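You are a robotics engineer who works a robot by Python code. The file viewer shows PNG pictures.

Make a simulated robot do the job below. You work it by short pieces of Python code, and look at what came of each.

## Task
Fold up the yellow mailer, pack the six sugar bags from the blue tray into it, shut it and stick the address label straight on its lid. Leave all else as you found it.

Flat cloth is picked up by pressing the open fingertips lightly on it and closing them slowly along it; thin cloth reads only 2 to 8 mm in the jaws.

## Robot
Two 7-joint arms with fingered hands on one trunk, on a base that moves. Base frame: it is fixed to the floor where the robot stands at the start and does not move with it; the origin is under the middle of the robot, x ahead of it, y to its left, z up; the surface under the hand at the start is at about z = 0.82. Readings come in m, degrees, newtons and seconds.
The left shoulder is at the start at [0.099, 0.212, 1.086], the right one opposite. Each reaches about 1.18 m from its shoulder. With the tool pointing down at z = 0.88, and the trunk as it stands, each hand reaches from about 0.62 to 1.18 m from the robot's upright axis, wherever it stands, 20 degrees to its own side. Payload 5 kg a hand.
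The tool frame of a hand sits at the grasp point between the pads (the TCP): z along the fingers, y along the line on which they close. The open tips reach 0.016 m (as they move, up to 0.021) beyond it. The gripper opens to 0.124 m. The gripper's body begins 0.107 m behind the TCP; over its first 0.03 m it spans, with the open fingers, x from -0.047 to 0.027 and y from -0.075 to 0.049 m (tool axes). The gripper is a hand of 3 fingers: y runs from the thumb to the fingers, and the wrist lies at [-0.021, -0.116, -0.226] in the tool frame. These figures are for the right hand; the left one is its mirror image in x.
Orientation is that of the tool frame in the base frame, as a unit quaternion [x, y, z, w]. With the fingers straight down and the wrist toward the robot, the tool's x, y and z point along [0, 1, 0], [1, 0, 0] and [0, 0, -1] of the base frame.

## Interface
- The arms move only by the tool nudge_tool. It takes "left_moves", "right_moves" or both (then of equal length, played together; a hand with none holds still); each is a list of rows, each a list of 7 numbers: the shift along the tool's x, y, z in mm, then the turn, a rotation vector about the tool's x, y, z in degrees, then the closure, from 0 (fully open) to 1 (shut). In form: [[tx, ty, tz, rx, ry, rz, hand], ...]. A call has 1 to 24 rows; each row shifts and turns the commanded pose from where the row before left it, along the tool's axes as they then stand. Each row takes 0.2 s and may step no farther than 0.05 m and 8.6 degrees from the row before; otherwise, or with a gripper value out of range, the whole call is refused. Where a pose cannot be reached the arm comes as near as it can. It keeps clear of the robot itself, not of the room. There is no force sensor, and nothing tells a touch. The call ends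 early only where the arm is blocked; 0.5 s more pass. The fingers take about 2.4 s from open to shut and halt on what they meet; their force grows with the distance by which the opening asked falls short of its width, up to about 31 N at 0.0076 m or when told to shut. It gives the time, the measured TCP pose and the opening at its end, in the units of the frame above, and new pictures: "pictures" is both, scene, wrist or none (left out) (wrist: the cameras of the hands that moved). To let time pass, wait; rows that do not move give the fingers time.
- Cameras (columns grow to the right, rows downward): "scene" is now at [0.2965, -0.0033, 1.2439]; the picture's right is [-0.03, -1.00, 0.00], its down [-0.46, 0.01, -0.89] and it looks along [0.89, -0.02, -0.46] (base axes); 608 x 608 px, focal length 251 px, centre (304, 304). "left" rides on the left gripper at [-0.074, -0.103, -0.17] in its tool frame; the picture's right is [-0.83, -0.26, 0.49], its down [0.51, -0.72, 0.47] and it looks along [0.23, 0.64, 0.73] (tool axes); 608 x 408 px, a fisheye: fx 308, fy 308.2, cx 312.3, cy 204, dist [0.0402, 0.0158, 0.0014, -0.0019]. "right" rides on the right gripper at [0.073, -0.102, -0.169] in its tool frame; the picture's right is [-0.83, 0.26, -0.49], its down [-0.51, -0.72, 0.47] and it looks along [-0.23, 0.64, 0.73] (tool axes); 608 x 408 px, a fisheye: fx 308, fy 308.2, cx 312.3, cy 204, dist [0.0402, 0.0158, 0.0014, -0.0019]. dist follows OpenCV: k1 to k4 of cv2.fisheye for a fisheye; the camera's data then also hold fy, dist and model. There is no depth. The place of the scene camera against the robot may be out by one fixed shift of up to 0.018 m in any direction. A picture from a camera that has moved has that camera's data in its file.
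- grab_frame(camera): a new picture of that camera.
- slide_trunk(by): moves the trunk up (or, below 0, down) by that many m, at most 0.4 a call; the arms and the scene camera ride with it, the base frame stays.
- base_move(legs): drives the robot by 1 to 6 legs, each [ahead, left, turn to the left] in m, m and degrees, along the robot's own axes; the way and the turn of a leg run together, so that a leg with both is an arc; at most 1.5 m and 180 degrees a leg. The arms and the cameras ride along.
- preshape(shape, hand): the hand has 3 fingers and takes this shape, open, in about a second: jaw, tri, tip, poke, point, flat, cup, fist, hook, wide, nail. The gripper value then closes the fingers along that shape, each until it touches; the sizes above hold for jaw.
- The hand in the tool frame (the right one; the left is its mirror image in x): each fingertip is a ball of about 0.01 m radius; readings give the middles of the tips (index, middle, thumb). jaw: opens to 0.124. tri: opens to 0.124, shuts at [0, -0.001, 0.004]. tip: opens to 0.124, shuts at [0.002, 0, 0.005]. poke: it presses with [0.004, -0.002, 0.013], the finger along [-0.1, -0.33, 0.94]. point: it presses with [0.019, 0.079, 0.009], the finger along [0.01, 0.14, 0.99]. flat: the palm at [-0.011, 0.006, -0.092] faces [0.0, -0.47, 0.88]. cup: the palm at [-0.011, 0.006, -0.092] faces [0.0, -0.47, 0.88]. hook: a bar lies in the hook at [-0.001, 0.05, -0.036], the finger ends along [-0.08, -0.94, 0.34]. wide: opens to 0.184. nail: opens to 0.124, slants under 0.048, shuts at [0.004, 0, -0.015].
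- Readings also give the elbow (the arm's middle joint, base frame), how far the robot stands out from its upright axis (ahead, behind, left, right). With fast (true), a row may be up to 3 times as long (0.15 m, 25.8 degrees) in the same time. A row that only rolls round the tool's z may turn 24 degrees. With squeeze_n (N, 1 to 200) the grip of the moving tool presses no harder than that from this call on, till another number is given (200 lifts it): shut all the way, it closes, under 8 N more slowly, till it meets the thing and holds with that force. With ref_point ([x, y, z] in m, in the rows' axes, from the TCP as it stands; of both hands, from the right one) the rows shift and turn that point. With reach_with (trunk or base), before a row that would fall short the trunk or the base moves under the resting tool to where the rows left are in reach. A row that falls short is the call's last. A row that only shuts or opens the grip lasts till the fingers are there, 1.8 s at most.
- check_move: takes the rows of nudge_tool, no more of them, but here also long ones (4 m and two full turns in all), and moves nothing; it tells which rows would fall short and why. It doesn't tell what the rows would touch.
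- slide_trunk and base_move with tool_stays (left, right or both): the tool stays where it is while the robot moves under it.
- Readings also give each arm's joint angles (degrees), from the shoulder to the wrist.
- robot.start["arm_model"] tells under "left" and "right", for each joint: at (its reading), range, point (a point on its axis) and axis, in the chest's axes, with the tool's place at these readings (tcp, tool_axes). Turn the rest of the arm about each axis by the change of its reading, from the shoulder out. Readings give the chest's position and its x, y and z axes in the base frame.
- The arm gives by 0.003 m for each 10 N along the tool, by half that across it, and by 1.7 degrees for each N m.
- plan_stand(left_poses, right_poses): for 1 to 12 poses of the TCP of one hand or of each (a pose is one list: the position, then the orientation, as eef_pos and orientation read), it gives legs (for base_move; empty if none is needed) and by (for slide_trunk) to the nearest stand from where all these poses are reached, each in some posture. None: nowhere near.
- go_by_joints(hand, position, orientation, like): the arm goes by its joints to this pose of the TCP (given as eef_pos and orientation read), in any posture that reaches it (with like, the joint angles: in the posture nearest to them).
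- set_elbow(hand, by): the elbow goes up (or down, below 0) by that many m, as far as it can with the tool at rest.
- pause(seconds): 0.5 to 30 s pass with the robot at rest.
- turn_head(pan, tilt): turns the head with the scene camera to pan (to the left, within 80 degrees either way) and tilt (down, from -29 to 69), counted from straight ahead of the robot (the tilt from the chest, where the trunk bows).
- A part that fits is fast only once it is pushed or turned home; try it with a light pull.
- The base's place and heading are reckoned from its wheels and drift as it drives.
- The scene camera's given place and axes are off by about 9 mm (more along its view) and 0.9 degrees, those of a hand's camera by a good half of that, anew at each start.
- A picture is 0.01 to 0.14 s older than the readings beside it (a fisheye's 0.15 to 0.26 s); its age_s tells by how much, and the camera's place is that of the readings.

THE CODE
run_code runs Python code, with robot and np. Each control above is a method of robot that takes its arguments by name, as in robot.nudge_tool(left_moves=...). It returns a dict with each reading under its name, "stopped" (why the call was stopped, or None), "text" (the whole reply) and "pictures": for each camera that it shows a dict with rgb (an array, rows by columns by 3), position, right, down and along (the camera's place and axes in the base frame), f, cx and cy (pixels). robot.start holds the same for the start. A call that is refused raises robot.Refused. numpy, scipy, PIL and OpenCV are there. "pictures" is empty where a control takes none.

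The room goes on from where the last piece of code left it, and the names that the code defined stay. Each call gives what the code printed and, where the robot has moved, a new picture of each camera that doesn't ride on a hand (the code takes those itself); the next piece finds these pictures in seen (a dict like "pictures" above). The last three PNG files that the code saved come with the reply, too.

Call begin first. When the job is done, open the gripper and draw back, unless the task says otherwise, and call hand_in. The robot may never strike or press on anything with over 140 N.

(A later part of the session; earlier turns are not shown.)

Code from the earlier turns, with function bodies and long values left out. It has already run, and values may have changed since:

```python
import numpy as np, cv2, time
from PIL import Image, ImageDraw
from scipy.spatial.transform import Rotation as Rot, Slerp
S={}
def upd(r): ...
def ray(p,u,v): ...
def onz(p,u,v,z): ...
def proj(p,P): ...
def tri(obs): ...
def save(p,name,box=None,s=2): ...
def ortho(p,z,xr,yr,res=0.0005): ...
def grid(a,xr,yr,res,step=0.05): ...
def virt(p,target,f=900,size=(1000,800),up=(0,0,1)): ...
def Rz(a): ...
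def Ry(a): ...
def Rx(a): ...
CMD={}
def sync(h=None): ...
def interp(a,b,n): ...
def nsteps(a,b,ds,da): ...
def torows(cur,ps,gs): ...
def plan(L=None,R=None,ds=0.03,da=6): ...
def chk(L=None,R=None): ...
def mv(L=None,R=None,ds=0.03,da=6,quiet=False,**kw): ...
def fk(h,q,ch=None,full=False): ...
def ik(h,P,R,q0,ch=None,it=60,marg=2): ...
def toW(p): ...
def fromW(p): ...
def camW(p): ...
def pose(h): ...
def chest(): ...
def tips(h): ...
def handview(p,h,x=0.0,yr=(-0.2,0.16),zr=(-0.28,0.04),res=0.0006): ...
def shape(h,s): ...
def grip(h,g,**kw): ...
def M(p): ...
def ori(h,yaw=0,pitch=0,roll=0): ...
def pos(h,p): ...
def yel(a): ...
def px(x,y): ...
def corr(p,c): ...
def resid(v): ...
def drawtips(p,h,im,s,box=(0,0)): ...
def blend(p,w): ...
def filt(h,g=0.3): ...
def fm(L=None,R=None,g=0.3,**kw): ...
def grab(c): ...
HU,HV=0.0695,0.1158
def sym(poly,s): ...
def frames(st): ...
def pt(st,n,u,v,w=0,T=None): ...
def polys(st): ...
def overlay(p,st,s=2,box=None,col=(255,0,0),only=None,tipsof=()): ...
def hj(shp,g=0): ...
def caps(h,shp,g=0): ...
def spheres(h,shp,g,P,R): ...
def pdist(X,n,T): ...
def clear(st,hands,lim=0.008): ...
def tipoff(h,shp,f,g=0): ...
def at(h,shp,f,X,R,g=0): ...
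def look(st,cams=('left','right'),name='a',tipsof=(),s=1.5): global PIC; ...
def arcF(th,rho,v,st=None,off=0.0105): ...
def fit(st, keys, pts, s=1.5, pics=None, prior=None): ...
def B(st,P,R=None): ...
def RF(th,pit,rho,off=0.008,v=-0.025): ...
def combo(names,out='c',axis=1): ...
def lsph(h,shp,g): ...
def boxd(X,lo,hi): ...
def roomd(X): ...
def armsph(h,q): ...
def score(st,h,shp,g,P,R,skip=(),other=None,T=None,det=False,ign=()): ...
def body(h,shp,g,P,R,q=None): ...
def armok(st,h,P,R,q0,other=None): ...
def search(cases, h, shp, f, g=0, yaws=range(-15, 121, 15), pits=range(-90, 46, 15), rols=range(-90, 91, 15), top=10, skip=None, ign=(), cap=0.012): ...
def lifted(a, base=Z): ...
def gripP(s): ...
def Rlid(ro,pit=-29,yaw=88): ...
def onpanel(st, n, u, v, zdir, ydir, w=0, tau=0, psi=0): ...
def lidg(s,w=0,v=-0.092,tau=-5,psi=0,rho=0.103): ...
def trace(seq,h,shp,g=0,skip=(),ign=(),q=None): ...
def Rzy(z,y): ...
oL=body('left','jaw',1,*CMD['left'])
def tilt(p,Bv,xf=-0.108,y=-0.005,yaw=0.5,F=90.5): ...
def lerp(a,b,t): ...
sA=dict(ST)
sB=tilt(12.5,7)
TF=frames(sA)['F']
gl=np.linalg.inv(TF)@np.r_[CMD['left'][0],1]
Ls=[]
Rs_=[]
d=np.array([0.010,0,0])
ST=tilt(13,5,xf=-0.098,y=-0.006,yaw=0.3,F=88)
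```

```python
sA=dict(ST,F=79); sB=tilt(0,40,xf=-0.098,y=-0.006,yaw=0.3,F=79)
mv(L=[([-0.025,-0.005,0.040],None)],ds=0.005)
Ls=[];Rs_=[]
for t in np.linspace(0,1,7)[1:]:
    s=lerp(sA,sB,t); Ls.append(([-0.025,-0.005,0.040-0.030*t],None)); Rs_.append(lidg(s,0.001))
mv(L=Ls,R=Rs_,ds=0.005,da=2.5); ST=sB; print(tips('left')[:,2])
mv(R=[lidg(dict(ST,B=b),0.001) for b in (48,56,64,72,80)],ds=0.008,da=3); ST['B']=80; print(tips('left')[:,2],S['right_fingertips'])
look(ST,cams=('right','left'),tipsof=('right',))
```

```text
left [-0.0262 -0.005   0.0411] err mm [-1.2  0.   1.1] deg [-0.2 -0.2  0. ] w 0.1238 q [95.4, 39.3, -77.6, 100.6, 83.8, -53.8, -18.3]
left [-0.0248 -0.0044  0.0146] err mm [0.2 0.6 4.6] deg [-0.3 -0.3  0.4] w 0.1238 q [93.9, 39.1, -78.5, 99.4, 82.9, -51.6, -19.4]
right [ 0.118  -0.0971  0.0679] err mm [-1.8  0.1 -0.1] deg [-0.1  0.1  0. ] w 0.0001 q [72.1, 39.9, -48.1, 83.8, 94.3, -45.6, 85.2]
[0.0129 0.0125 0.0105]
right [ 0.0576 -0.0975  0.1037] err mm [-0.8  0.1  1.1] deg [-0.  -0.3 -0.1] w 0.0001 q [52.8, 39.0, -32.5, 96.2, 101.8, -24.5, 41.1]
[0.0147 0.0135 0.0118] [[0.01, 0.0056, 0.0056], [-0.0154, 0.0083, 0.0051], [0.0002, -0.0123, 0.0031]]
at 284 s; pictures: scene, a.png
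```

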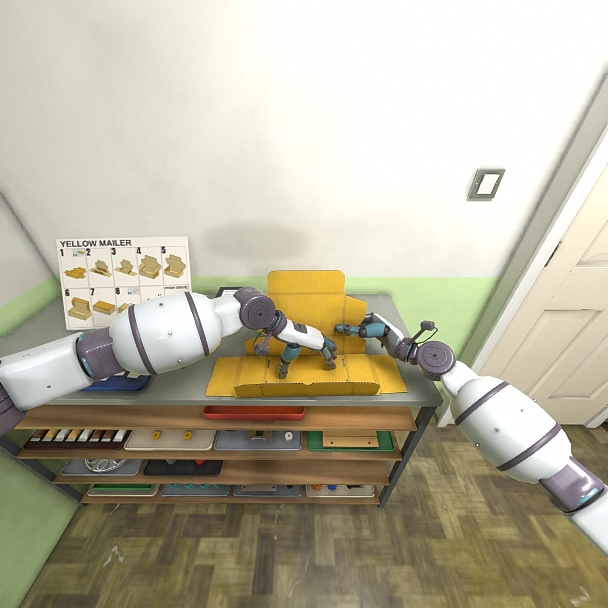

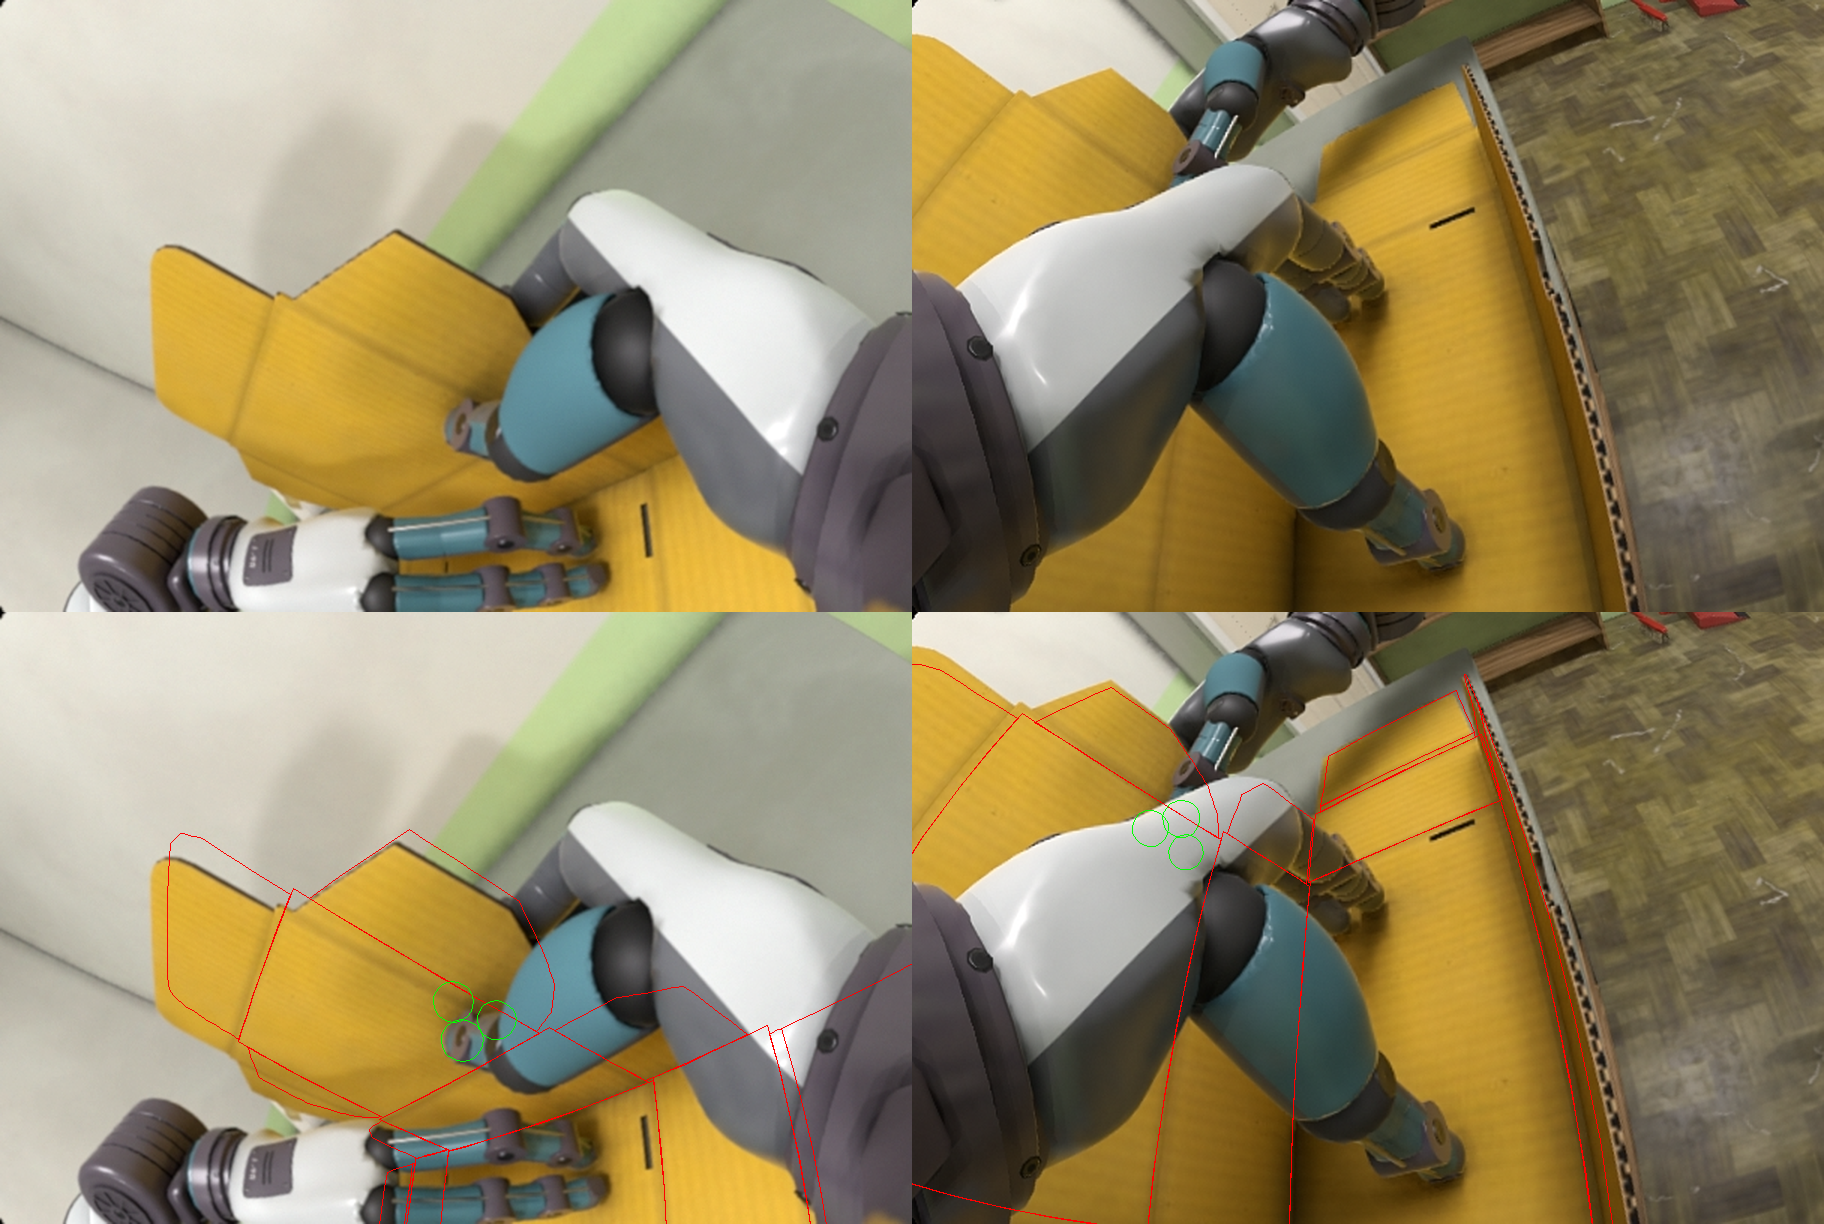

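```python
HP2=B(ST,[0.0,0.222,0.011],ori('left',5,-1.5)); oH2=body('left','jaw',0.35,*HP2)
trace([('hold',dict(ST,B=127,L=8),HP2,None)],'left','jaw',0.35,ign=('Il',),skip=('i3','m3','t3'))
print(score(dict(ST,B=127,L=8),'left','jaw',0.35,HP2[0]+[0,0,0.02],HP2[1]))
trace([('B%d'%b,dict(ST,B=b),lidg(dict(ST,B=b),psi=35,tau=8),oH2) for b in (58,80,105,127)],'right','jaw',0.97,skip=('i3','m3','t3'),ign=('L',))
mv(R=[lidg(dict(ST,B=b),0.001) for b in (72,64,58)],ds=0.008,da=3); ST['B']=58
grip('right',0.82)
mv(R=[lidg(ST,0.001,psi=35,tau=8)],ds=0.008,da=4)
look(ST,cams=('right','left'),tipsof=('right',))
```

```text
hold -4 t3-room arm 100  [ 84.  59. -72. 117.  37. -66.  61.]
(np.float64(0.013766140731381571), 't3-Il')
B58 7 t2-Wr arm 114  [ 84.  36. -53.  73.  99. -68.  50.]
B80 7 t2-Wr arm 114  [ 76.  44. -50.  92.  91. -51.  45.]
B105 7 t2-Wr arm 114  [ 65.  51. -47. 105.  81. -29.  36.]
B127 7 t2-Wr arm 87  [ 59.  55. -51. 110.  93.  -5.   5.]
right [ 0.0934 -0.0976  0.0876] err mm [-1.8 -0.2 -1.3] deg [0.3 0.1 0.2] w 0.0001 q [65.3, 42.2, -44.2, 90.9, 94.5, -33.1, 71.4]
right [ 0.0945 -0.0958  0.0881] err mm [-0.7  1.5 -0.8] deg [0.2 0.1 0.2] w 0.0234 q [83.8, 35.4, -51.7, 73.4, 98.0, -69.2, 50.1]
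at 294 s; pictures: scene, a.png
```

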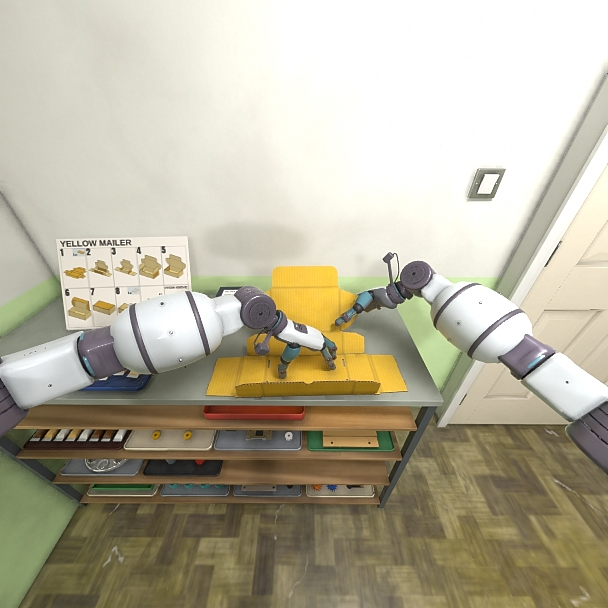

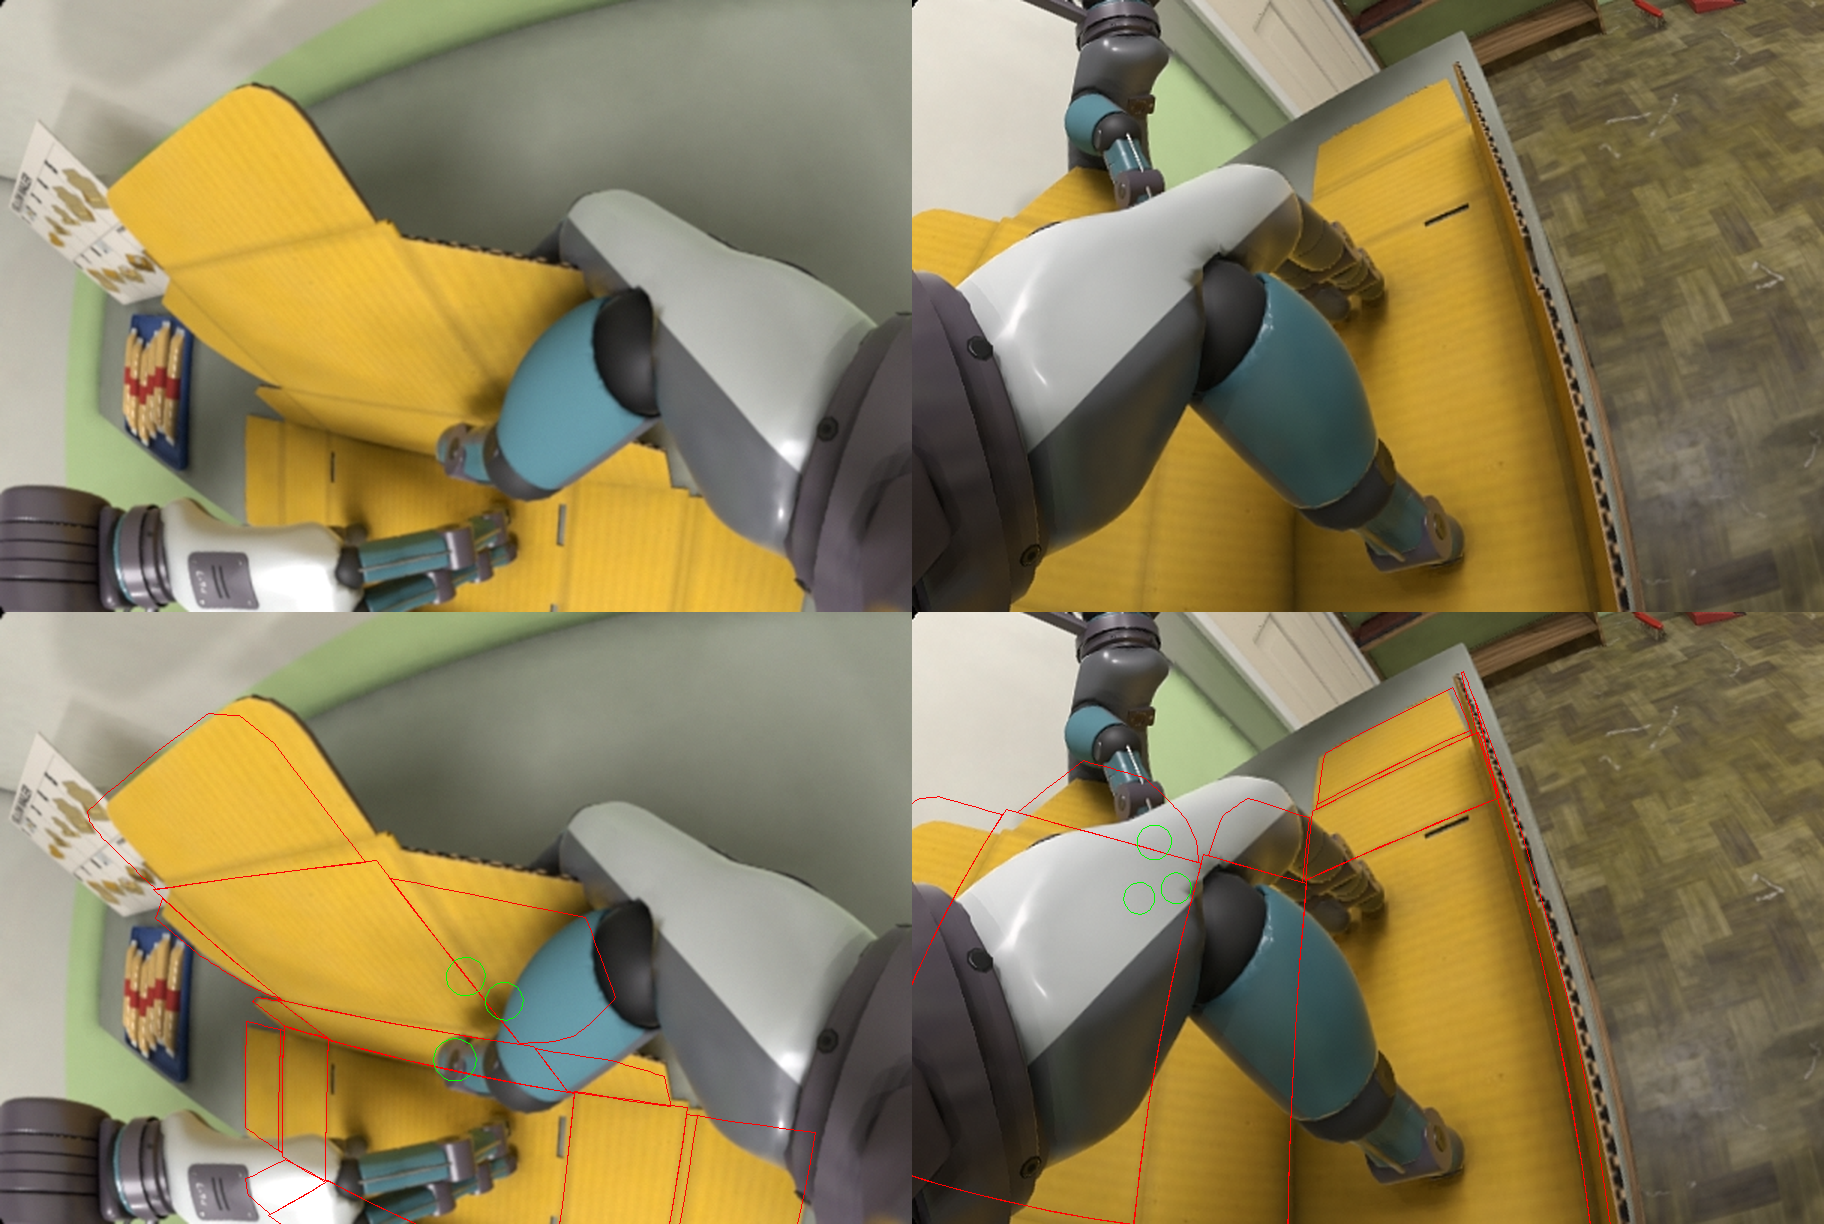

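```python
ST.update(x=-0.0265,y=-0.005,yaw=0.3)
grip('right',1.0,squeeze_n=18); grip('right',1.0)
HP2=B(ST,[0.0,0.222,0.010],ori('left',5,-1.5))
mv(L=[(CMD['left'][0]+[0,0,0.04],None)])
fm(L=[([-0.03,0.08,0.11],ori('left',60,-1.5),0.35),(HP2[0]+[0,0,0.08],HP2[1]),(HP2[0]+[0,0,0.015],HP2[1])])
mv(L=[HP2],ds=0.005); print(tips('left'))
def lidg2(b,press=0.002): return lidg(dict(ST,B=b),0.001,psi=35,tau=8,rho=0.103-press)
mv(R=[lidg2(66,0.0007),lidg2(74,0.0014),lidg2(82),lidg2(91),lidg2(100)],ds=0.008,da=3); ST['B']=100
look(ST,cams=('right','left'),tipsof=('right',))
```

```text
left [-0.0273 -0.0059  0.0493] err mm [-2.3 -0.9 -0.7] deg [ 0.1  0.  -0.2] w 0.1184 q [96.5, 39.3, -77.9, 100.7, 84.6, -54.4, -18.2]
left [-0.0278  0.2196  0.0231] err mm [-0.1  2.6 -1.9] deg [-0.1  0.1 -0.1] w 0.0823 q [88.8, 59.6, -76.1, 118.0, 38.8, -65.3, 61.5]
left [-0.0279  0.2156  0.0159] err mm [-0.2 -1.4  5.9] deg [ 0.   0.9 -0.2] w 0.0821 q [88.4, 58.9, -76.1, 117.1, 39.2, -65.3, 61.0]
[[ 0.0211  0.2031  0.0108]
 [ 0.0231  0.2275  0.0107]
 [-0.0795  0.2209  0.0114]]
right [ 0.0267 -0.102   0.1033] err mm [ 1.8 -5.3  3. ] deg [-0.1 -0.2 -0. ] w 0.0061 q [67.0, 49.0, -46.1, 102.6, 82.6, -34.3, 37.5]
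at 309 s; pictures: scene, a.png
```

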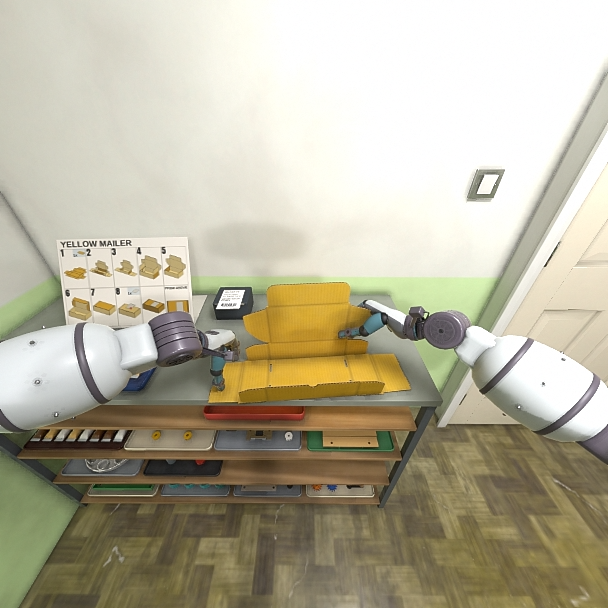

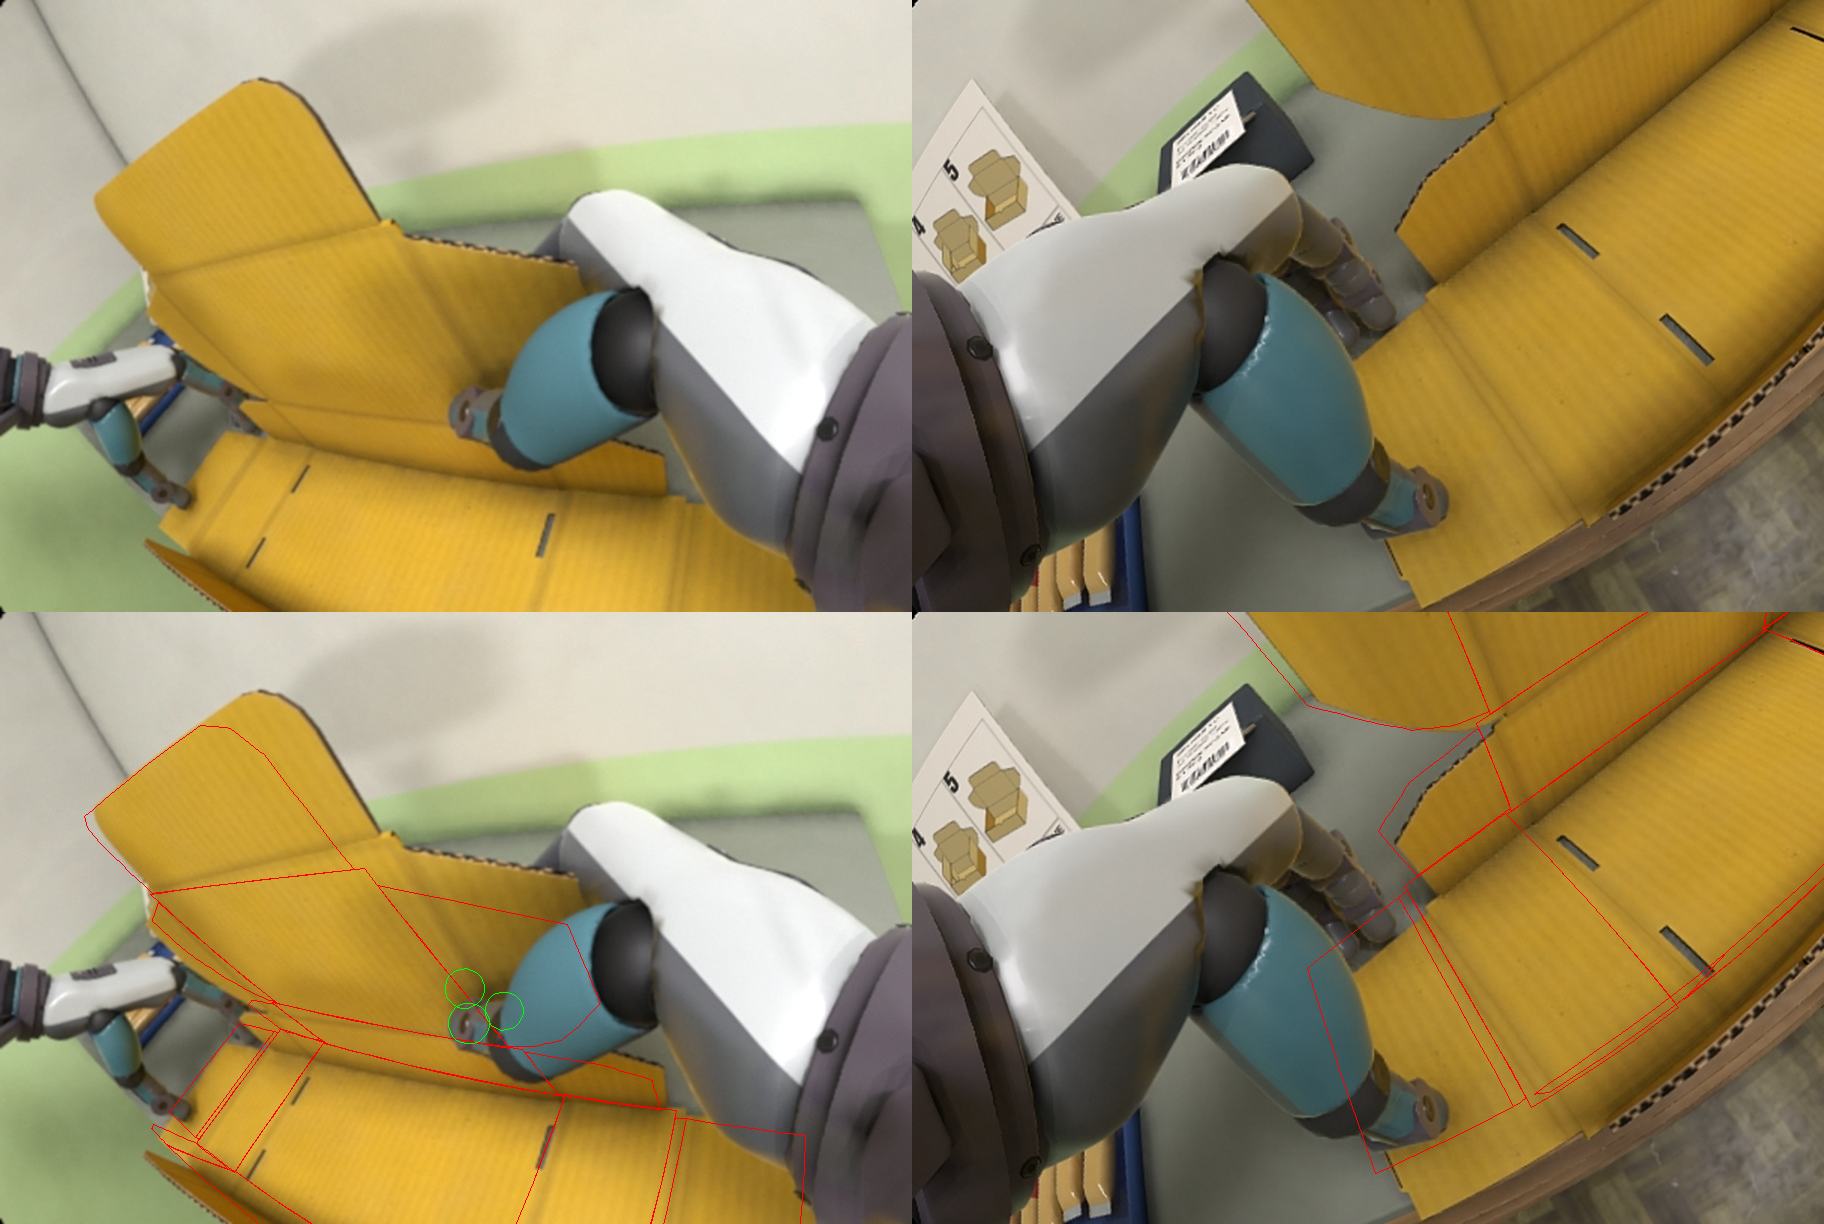

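```python
o=912
ST=fit(ST,['x','y','yaw','B','L','F','Wr'],[('left','base',.0365,.1093,1578-o,240),('left','base',-.0365,.1093,1686-o,340),('left','Il',-.0635,.2628,1422-o,606),('left','Ol',.071,.187,1426-o,293),('left','Bel',.1225,.1775,1395-o,231),('left','Wl',.2,.166,1316-o,88),('left','L',.1418,.1044,1506-o,104),('right','base',.0365,-.1093,545,535),('right','base',.0365,.1093,300,479),('right','L',.2762,-.1044,390,221),('right','Wr',.247,-.166,578,265),('right','Ber',.1225,-.1775,665,456),('right','Fel',-.1225,.1775,146,540),('right','L',.2762,.1044,152,278)])
print(S['right_fingertips']); T=frames(ST); print((np.linalg.inv(T['L'])@np.c_[tips('right'),np.ones(3)].T).T, pt(ST,'base',-HU,HV),pt(ST,'base',-HU,-HV))
```

```text
{'x': -0.0367, 'y': -0.0123, 'yaw': 4.0, 'B': 93.0, 'L': 2.4, 'F': 78.1, 'Wr': -2.1} res [-1.2  1.9 -1.9  0.7 -1.5  1.  -1.1  2.5 -0.5  0.9  1.3  1.7 -0.5 -0.3 -0.9 -0.2  0.5 -0.5  2.3  1.8  8.2  1.3 -3.6 -0.5 -1.7 -0.8  0.2 -0.7]
[[0.0082, 0.0138, 0.004], [-0.0166, 0.0138, 0.0041], [0.001, -0.0038, 0.0022]]
[[ 0.1769 -0.0852 -0.0075  1.    ]
 [ 0.1567 -0.0996 -0.0083  1.    ]
 [ 0.1721 -0.0918  0.0098  1.    ]] [-0.1141  0.0984  0.001 ] [-0.098  -0.1327  0.001 ]
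at 309 s; pictures: none, as the robot has not moved
```

```python
mv(L=[(CMD['left'][0]+[0,0,0.016],None)])
HP2=B(ST,[0.0,0.222,0.010],ori('left',5,-1.5))
mv(L=[(HP2[0]+[0,0,0.016],HP2[1])]); print(pose('right')[0]-CMD['right'][0])
mv(L=[HP2],ds=0.005)
def about(P,axis_pt,axis,a):
    r=Rot.from_rotvec(np.radians(a)*np.array(axis)); return (axis_pt+r.apply(P[0]-axis_pt), r*P[1])
hp=pt(ST,'base',HU,0); ax=Rz(ST['yaw']).apply([0,-1,0]); C0=CMD['right']
mv(R=[about(C0,hp,ax,a) for a in (6,12,19)],ds=0.008,da=3); ST['B']=112; print(S['right_fingertips'])
look(ST,cams=('right','left'),tipsof=('right',))
```

```text
left [-0.028   0.2163  0.0262] err mm [-0.3 -0.7  0.2] deg [ 0.1  0.2 -0.1] w 0.0825 q [88.5, 59.2, -75.6, 117.7, 38.9, -65.7, 61.3]
left [-0.0537  0.2093  0.0255] err mm [-1.5  0.2 -0.5] deg [-0.  -0.  -0.2] w 0.08 q [86.8, 59.6, -75.1, 121.9, 35.5, -70.2, 67.4]
[ 0.0021 -0.0004  0.0002]
left [-0.0529  0.2093  0.0158] err mm [-0.7  0.2  5.8] deg [-0.2  1.  -0.4] w 0.0819 q [87.3, 59.3, -76.2, 120.9, 36.1, -69.5, 67.3]
right [-0.0059 -0.1004  0.095 ] err mm [ 0.6 -1.4  4.6] deg [ 0.2 -0.1 -0.4] w 0.0056 q [57.0, 51.5, -43.4, 108.5, 83.8, -16.2, 20.2]
[[0.009, 0.0145, 0.0045], [-0.0163, 0.0129, 0.0039], [0.001, -0.0038, 0.0022]]
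at 314 s; pictures: scene, a.png
```

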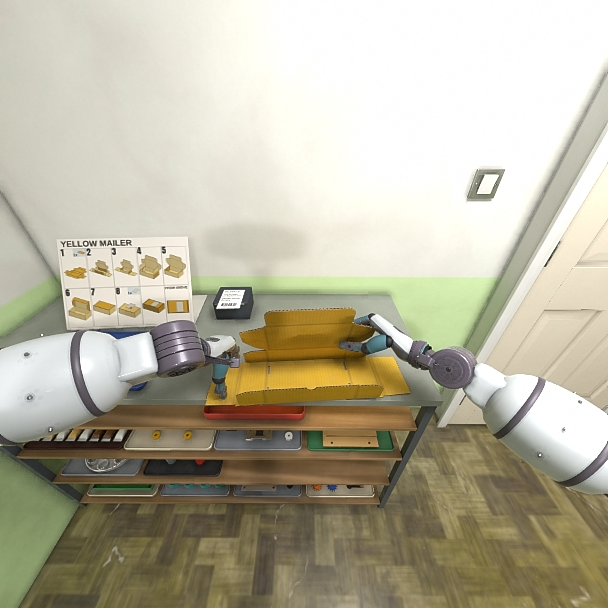

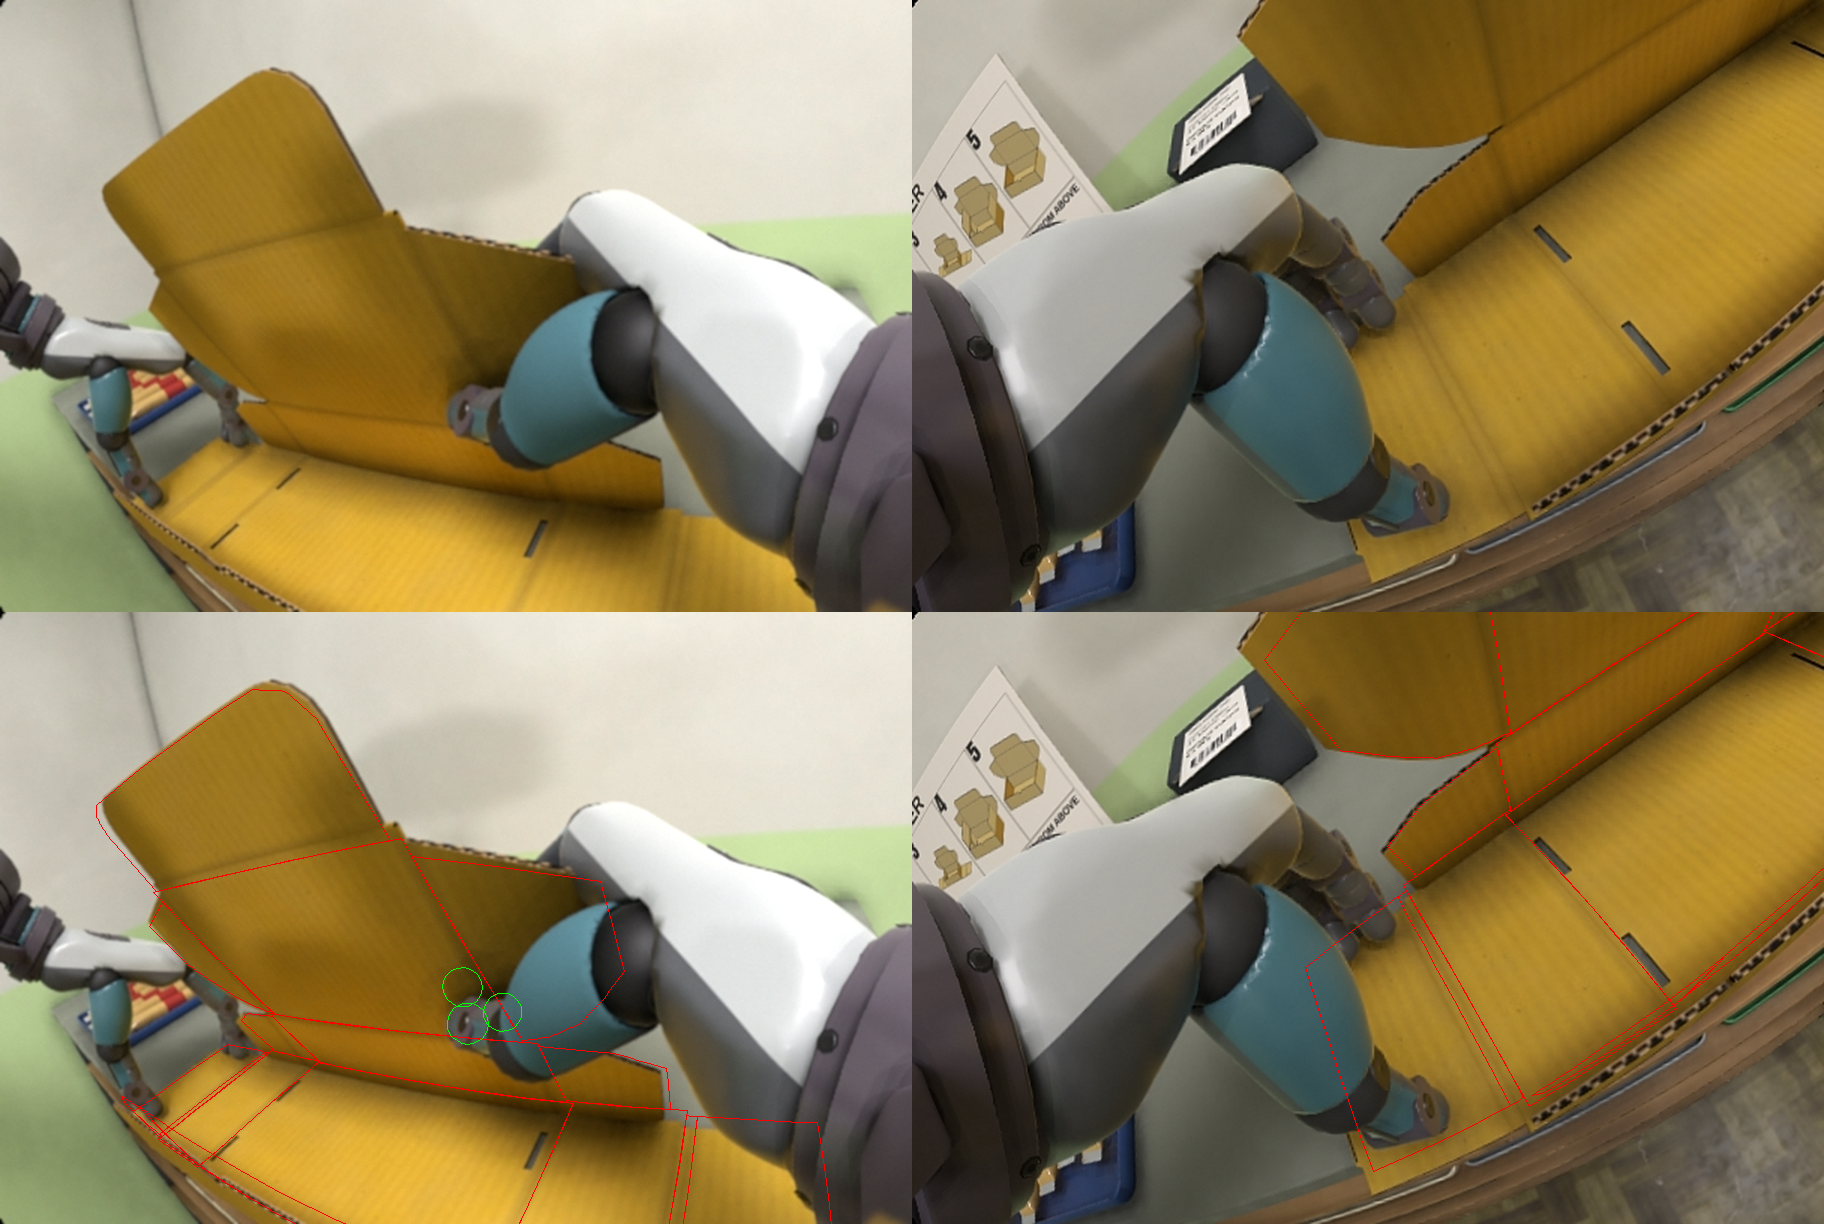

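```python
ST=fit(ST,['x','y','yaw','B','L','F','Wr'],[('left','base',.0365,.1093,1553-o,244),('left','base',-.0365,.1093,1645-o,347),('left','Il',-.0635,.2628,1372-o,583),('left','Bel',.1225,.1775,1383-o,239),('left','Wl',.247,.166,1238-o,37),('left','L',.1418,.1044,1503-o,127),('right','base',.0365,-.1093,537,538),('right','base',.0365,.1093,289,478),('right','L',.2762,-.1044,397,211),('right','Ber',.1225,-.1775,662,460),('left','Fel',-.1225,.1775,1532-o,512),('right','L',.2762,.1044,156,272)])
hp=pt(ST,'base',HU,0); ax=Rz(ST['yaw']).apply([0,-1,0]); C0=CMD['right']; b0=ST['B']
oH2=body('left','jaw',0.35,*CMD['left'])
trace([('B',dict(ST,B=b0+a),about(C0,hp,ax,a),oH2) for a in (12,24)],'right','jaw',0.97,skip=('i3','m3','t3'),ign=('L','Wr')); print(score(dict(ST,B=b0+24),'left','jaw',0.35,CMD['left'][0]+[0,0,0.02],CMD['left'][1]))
mv(R=[about(C0,hp,ax,a) for a in (6,12,18,23)],ds=0.008,da=3); ST['B']=b0+23; upd(robot.pause(seconds=2))
look(ST,cams=('right','left'),tipsof=('right',))
```

```text
{'x': -0.0467, 'y': -0.0095, 'yaw': 3.8, 'B': 105.6, 'L': 5.6, 'F': 79.9, 'Wr': -2.1} res [-0.3 -0.4 -0.1 -0.1  0.6 -1.5 -0.1  1.2  0.3  1.7  1.  -2.5 -1.   0.8 -0.8  0.9 -0.1 -1.  -1.9 -0.2  0.8 -0.4  0.  -1.2]
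B 12 m2-B arm 71  [ 46.  47. -34. 109. 106. -13. -17.]
B 6 t1-Fer arm 44  [ 34.  33. -17. 107. 115. -24. -46.]
(np.float64(0.012766140731381574), 't3-Il')
right [-0.0397 -0.1017  0.0731] err mm [-1.2 -0.6  3.7] deg [ 0.2 -0.2 -0. ] w 0.0056 q [34.1, 33.8, -17.0, 108.0, 113.2, -23.9, -42.5]
at 318 s; pictures: scene, a.png
```

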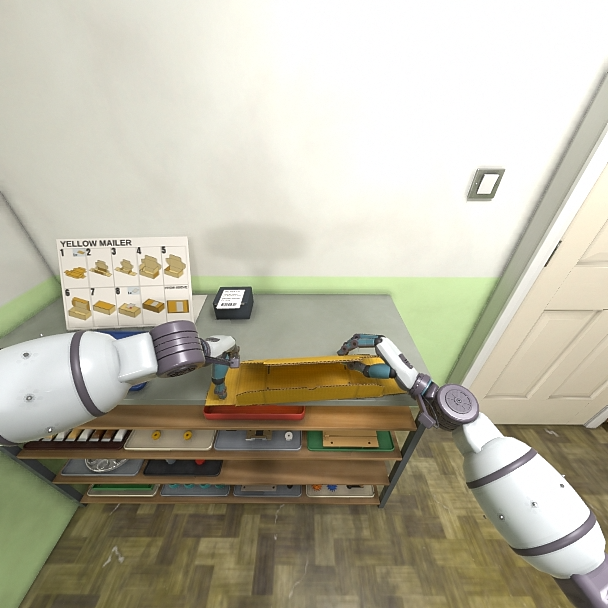

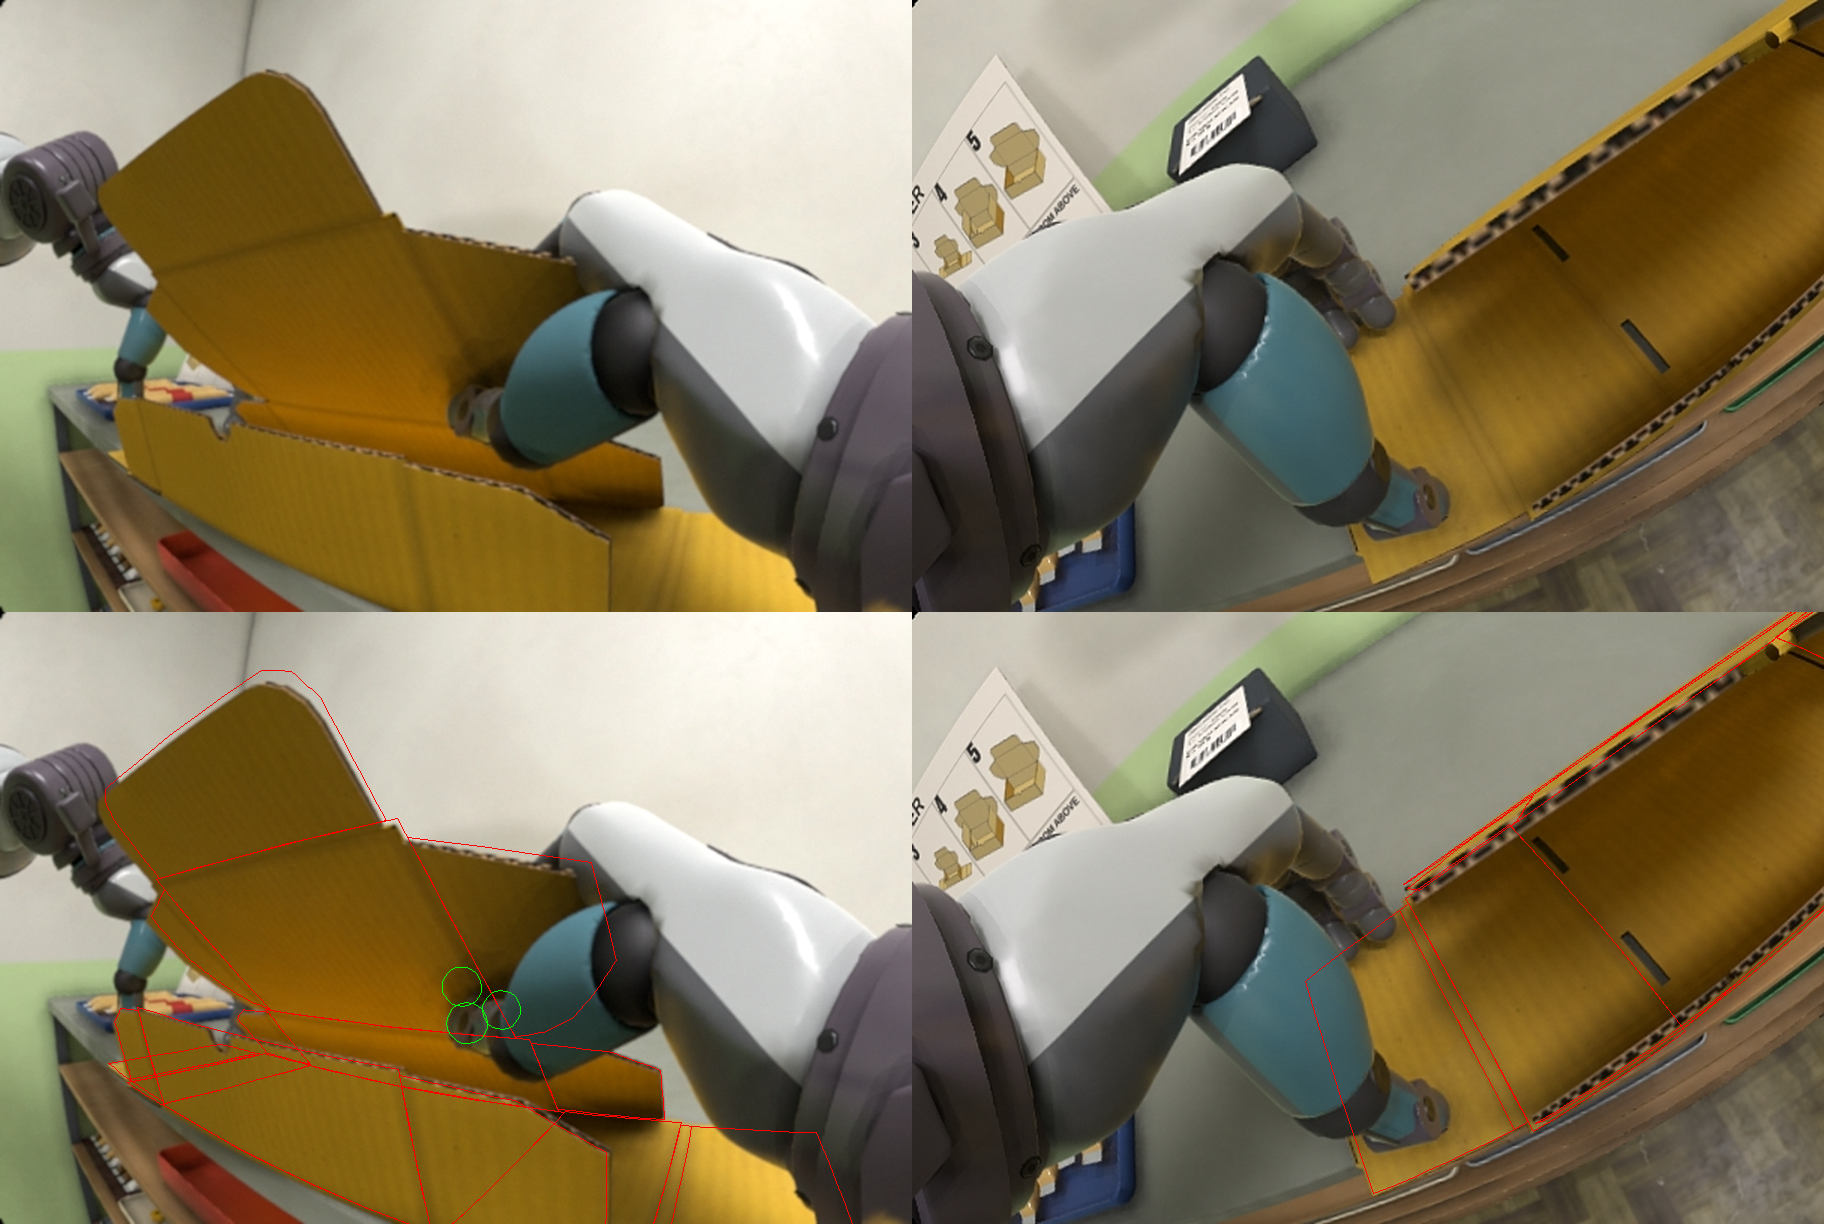

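```python
mv(R=[about(C0,hp,ax,a) for a in (16,8,0)]+[about((C0[0]+[0,0,0.003],C0[1]),hp,ax,a) for a in (-6,-12)],ds=0.008,da=3); ST['B']=b0-12
grip('right',0.65)
look(ST,cams=('right','left'),tipsof=('right',))
```

```text
right [ 0.0132 -0.0964  0.1001] err mm [-0.2  1.2  1.4] deg [ 0.1 -0.1  0.1] w 0.0049 q [66.0, 51.7, -49.4, 105.4, 82.1, -24.9, 34.2]
at 323 s; pictures: scene, a.png
```

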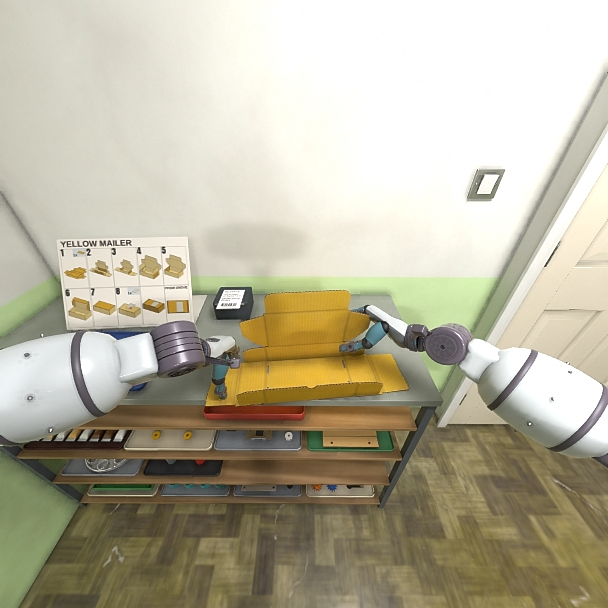

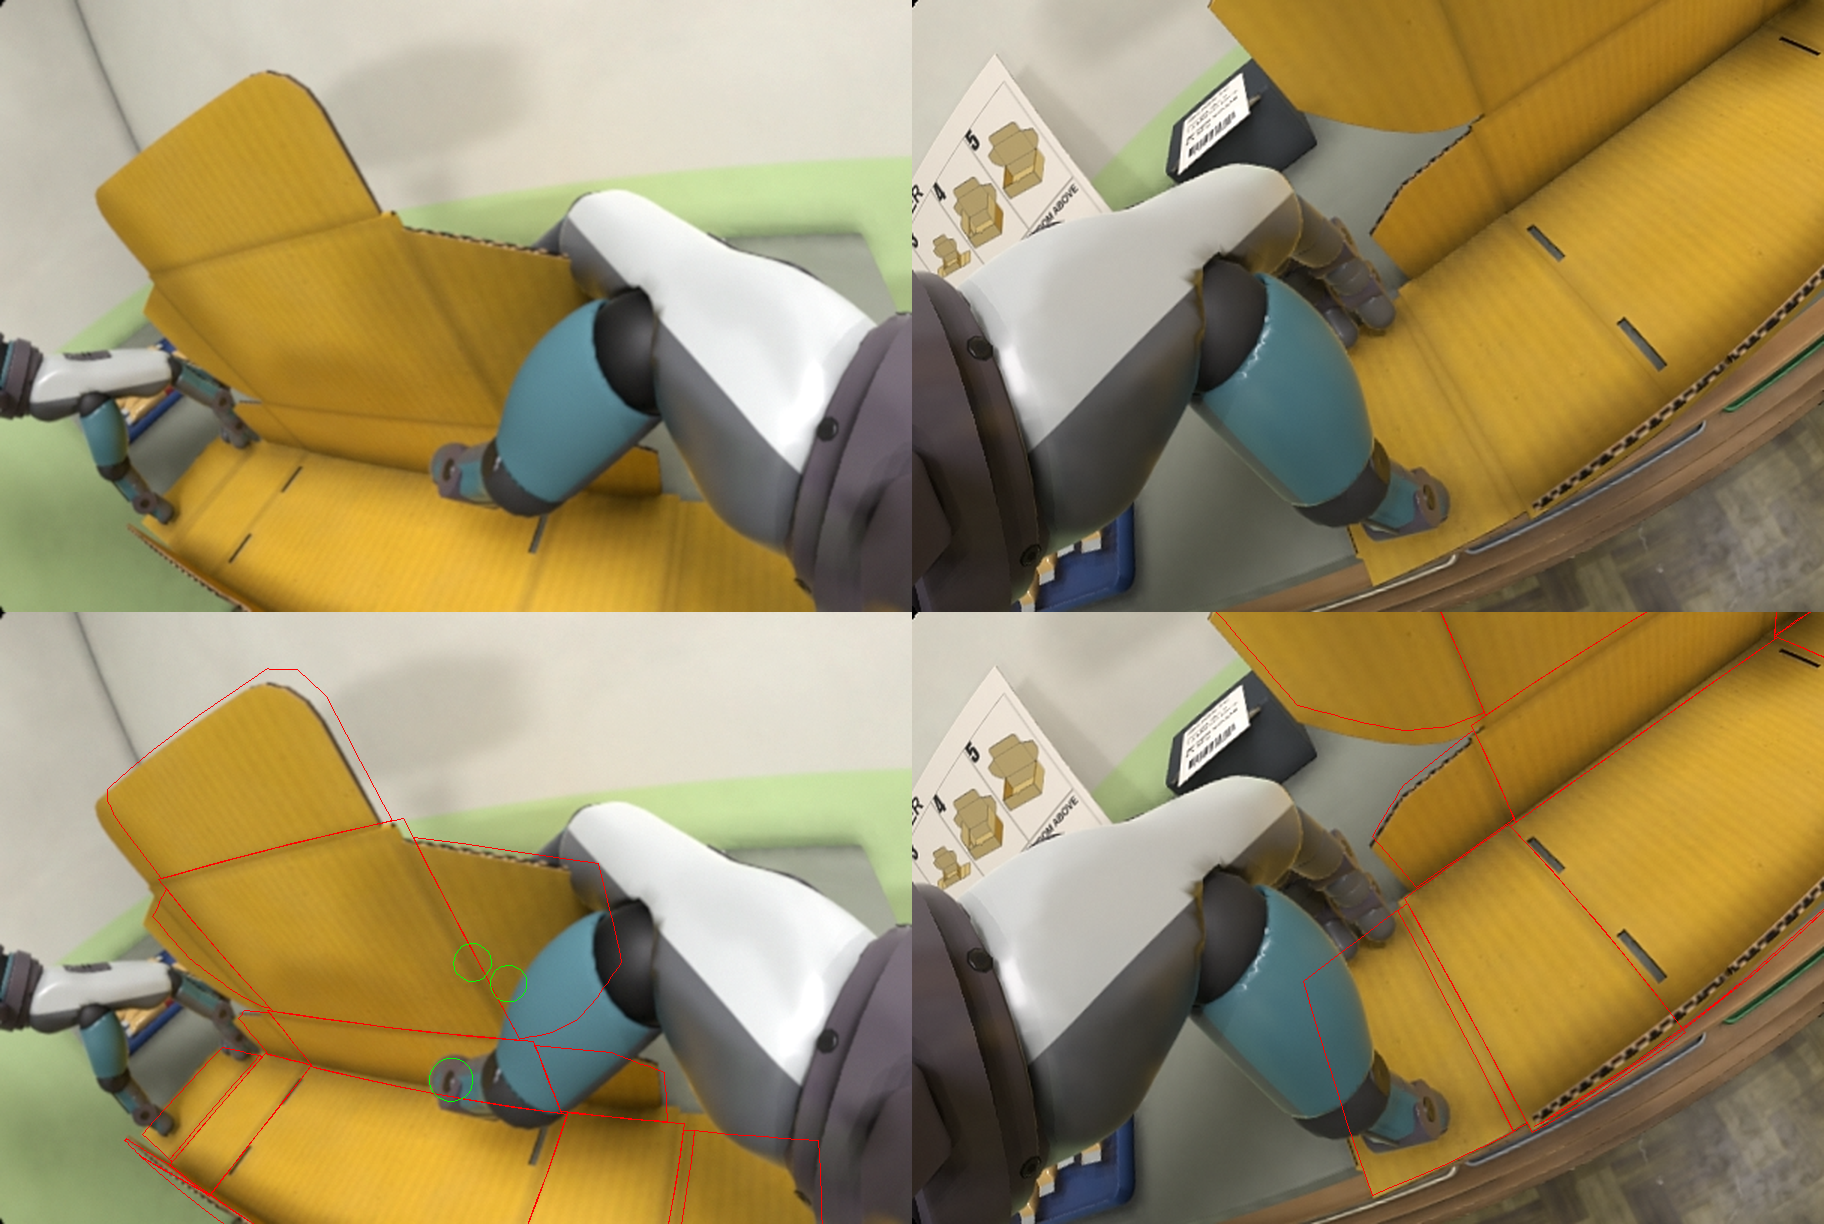

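```python
ST=fit(ST,['x','y','yaw','B','L','F'],[('left','base',.0365,.1093,1546-o,243),('left','base',-.0365,.1093,1642-o,344),('left','base',.0365,-.1093,1799-o,46),('left','Il',-.0635,.2628,1373-o,585),('left','Bel',.1225,.1775,1372-o,234),('left','Wl',.2,.166,1298-o,110),('left','L',.1418,.1044,1485-o,115),('right','base',.0365,.1093,292,478),('right','L',.2762,-.1044,394,212),('right','Ber',.1225,-.1775,659,451),('left','Fel',-.1225,.1775,1532-o,512),('right','L',.2762,.1044,150,273)])
a0=PIC['left']['rgb'].astype(int); upd(robot.pause(seconds=20)); p=grab('left')
d=np.abs(p['rgb'].astype(int)-a0).max(-1)
Image.fromarray(np.clip(d*3,0,255).astype(np.uint8)).resize((912,612)).save('a.png')
```

```text
{'x': -0.0408, 'y': -0.0069, 'yaw': 5.4, 'B': 100.1, 'L': 0.0, 'F': 79.7} res [-0.4 -0.4 -0.9 -0.6  0.8 -1.1 -0.3  0.7 -1.3  1.1 -1.9 -0.8  0.1 -0.6  0.9  1.7  1.1  0.7 -0.7  1.4  1.1 -0.7 -0.   1.4]
at 343 s; pictures: scene, a.png
```

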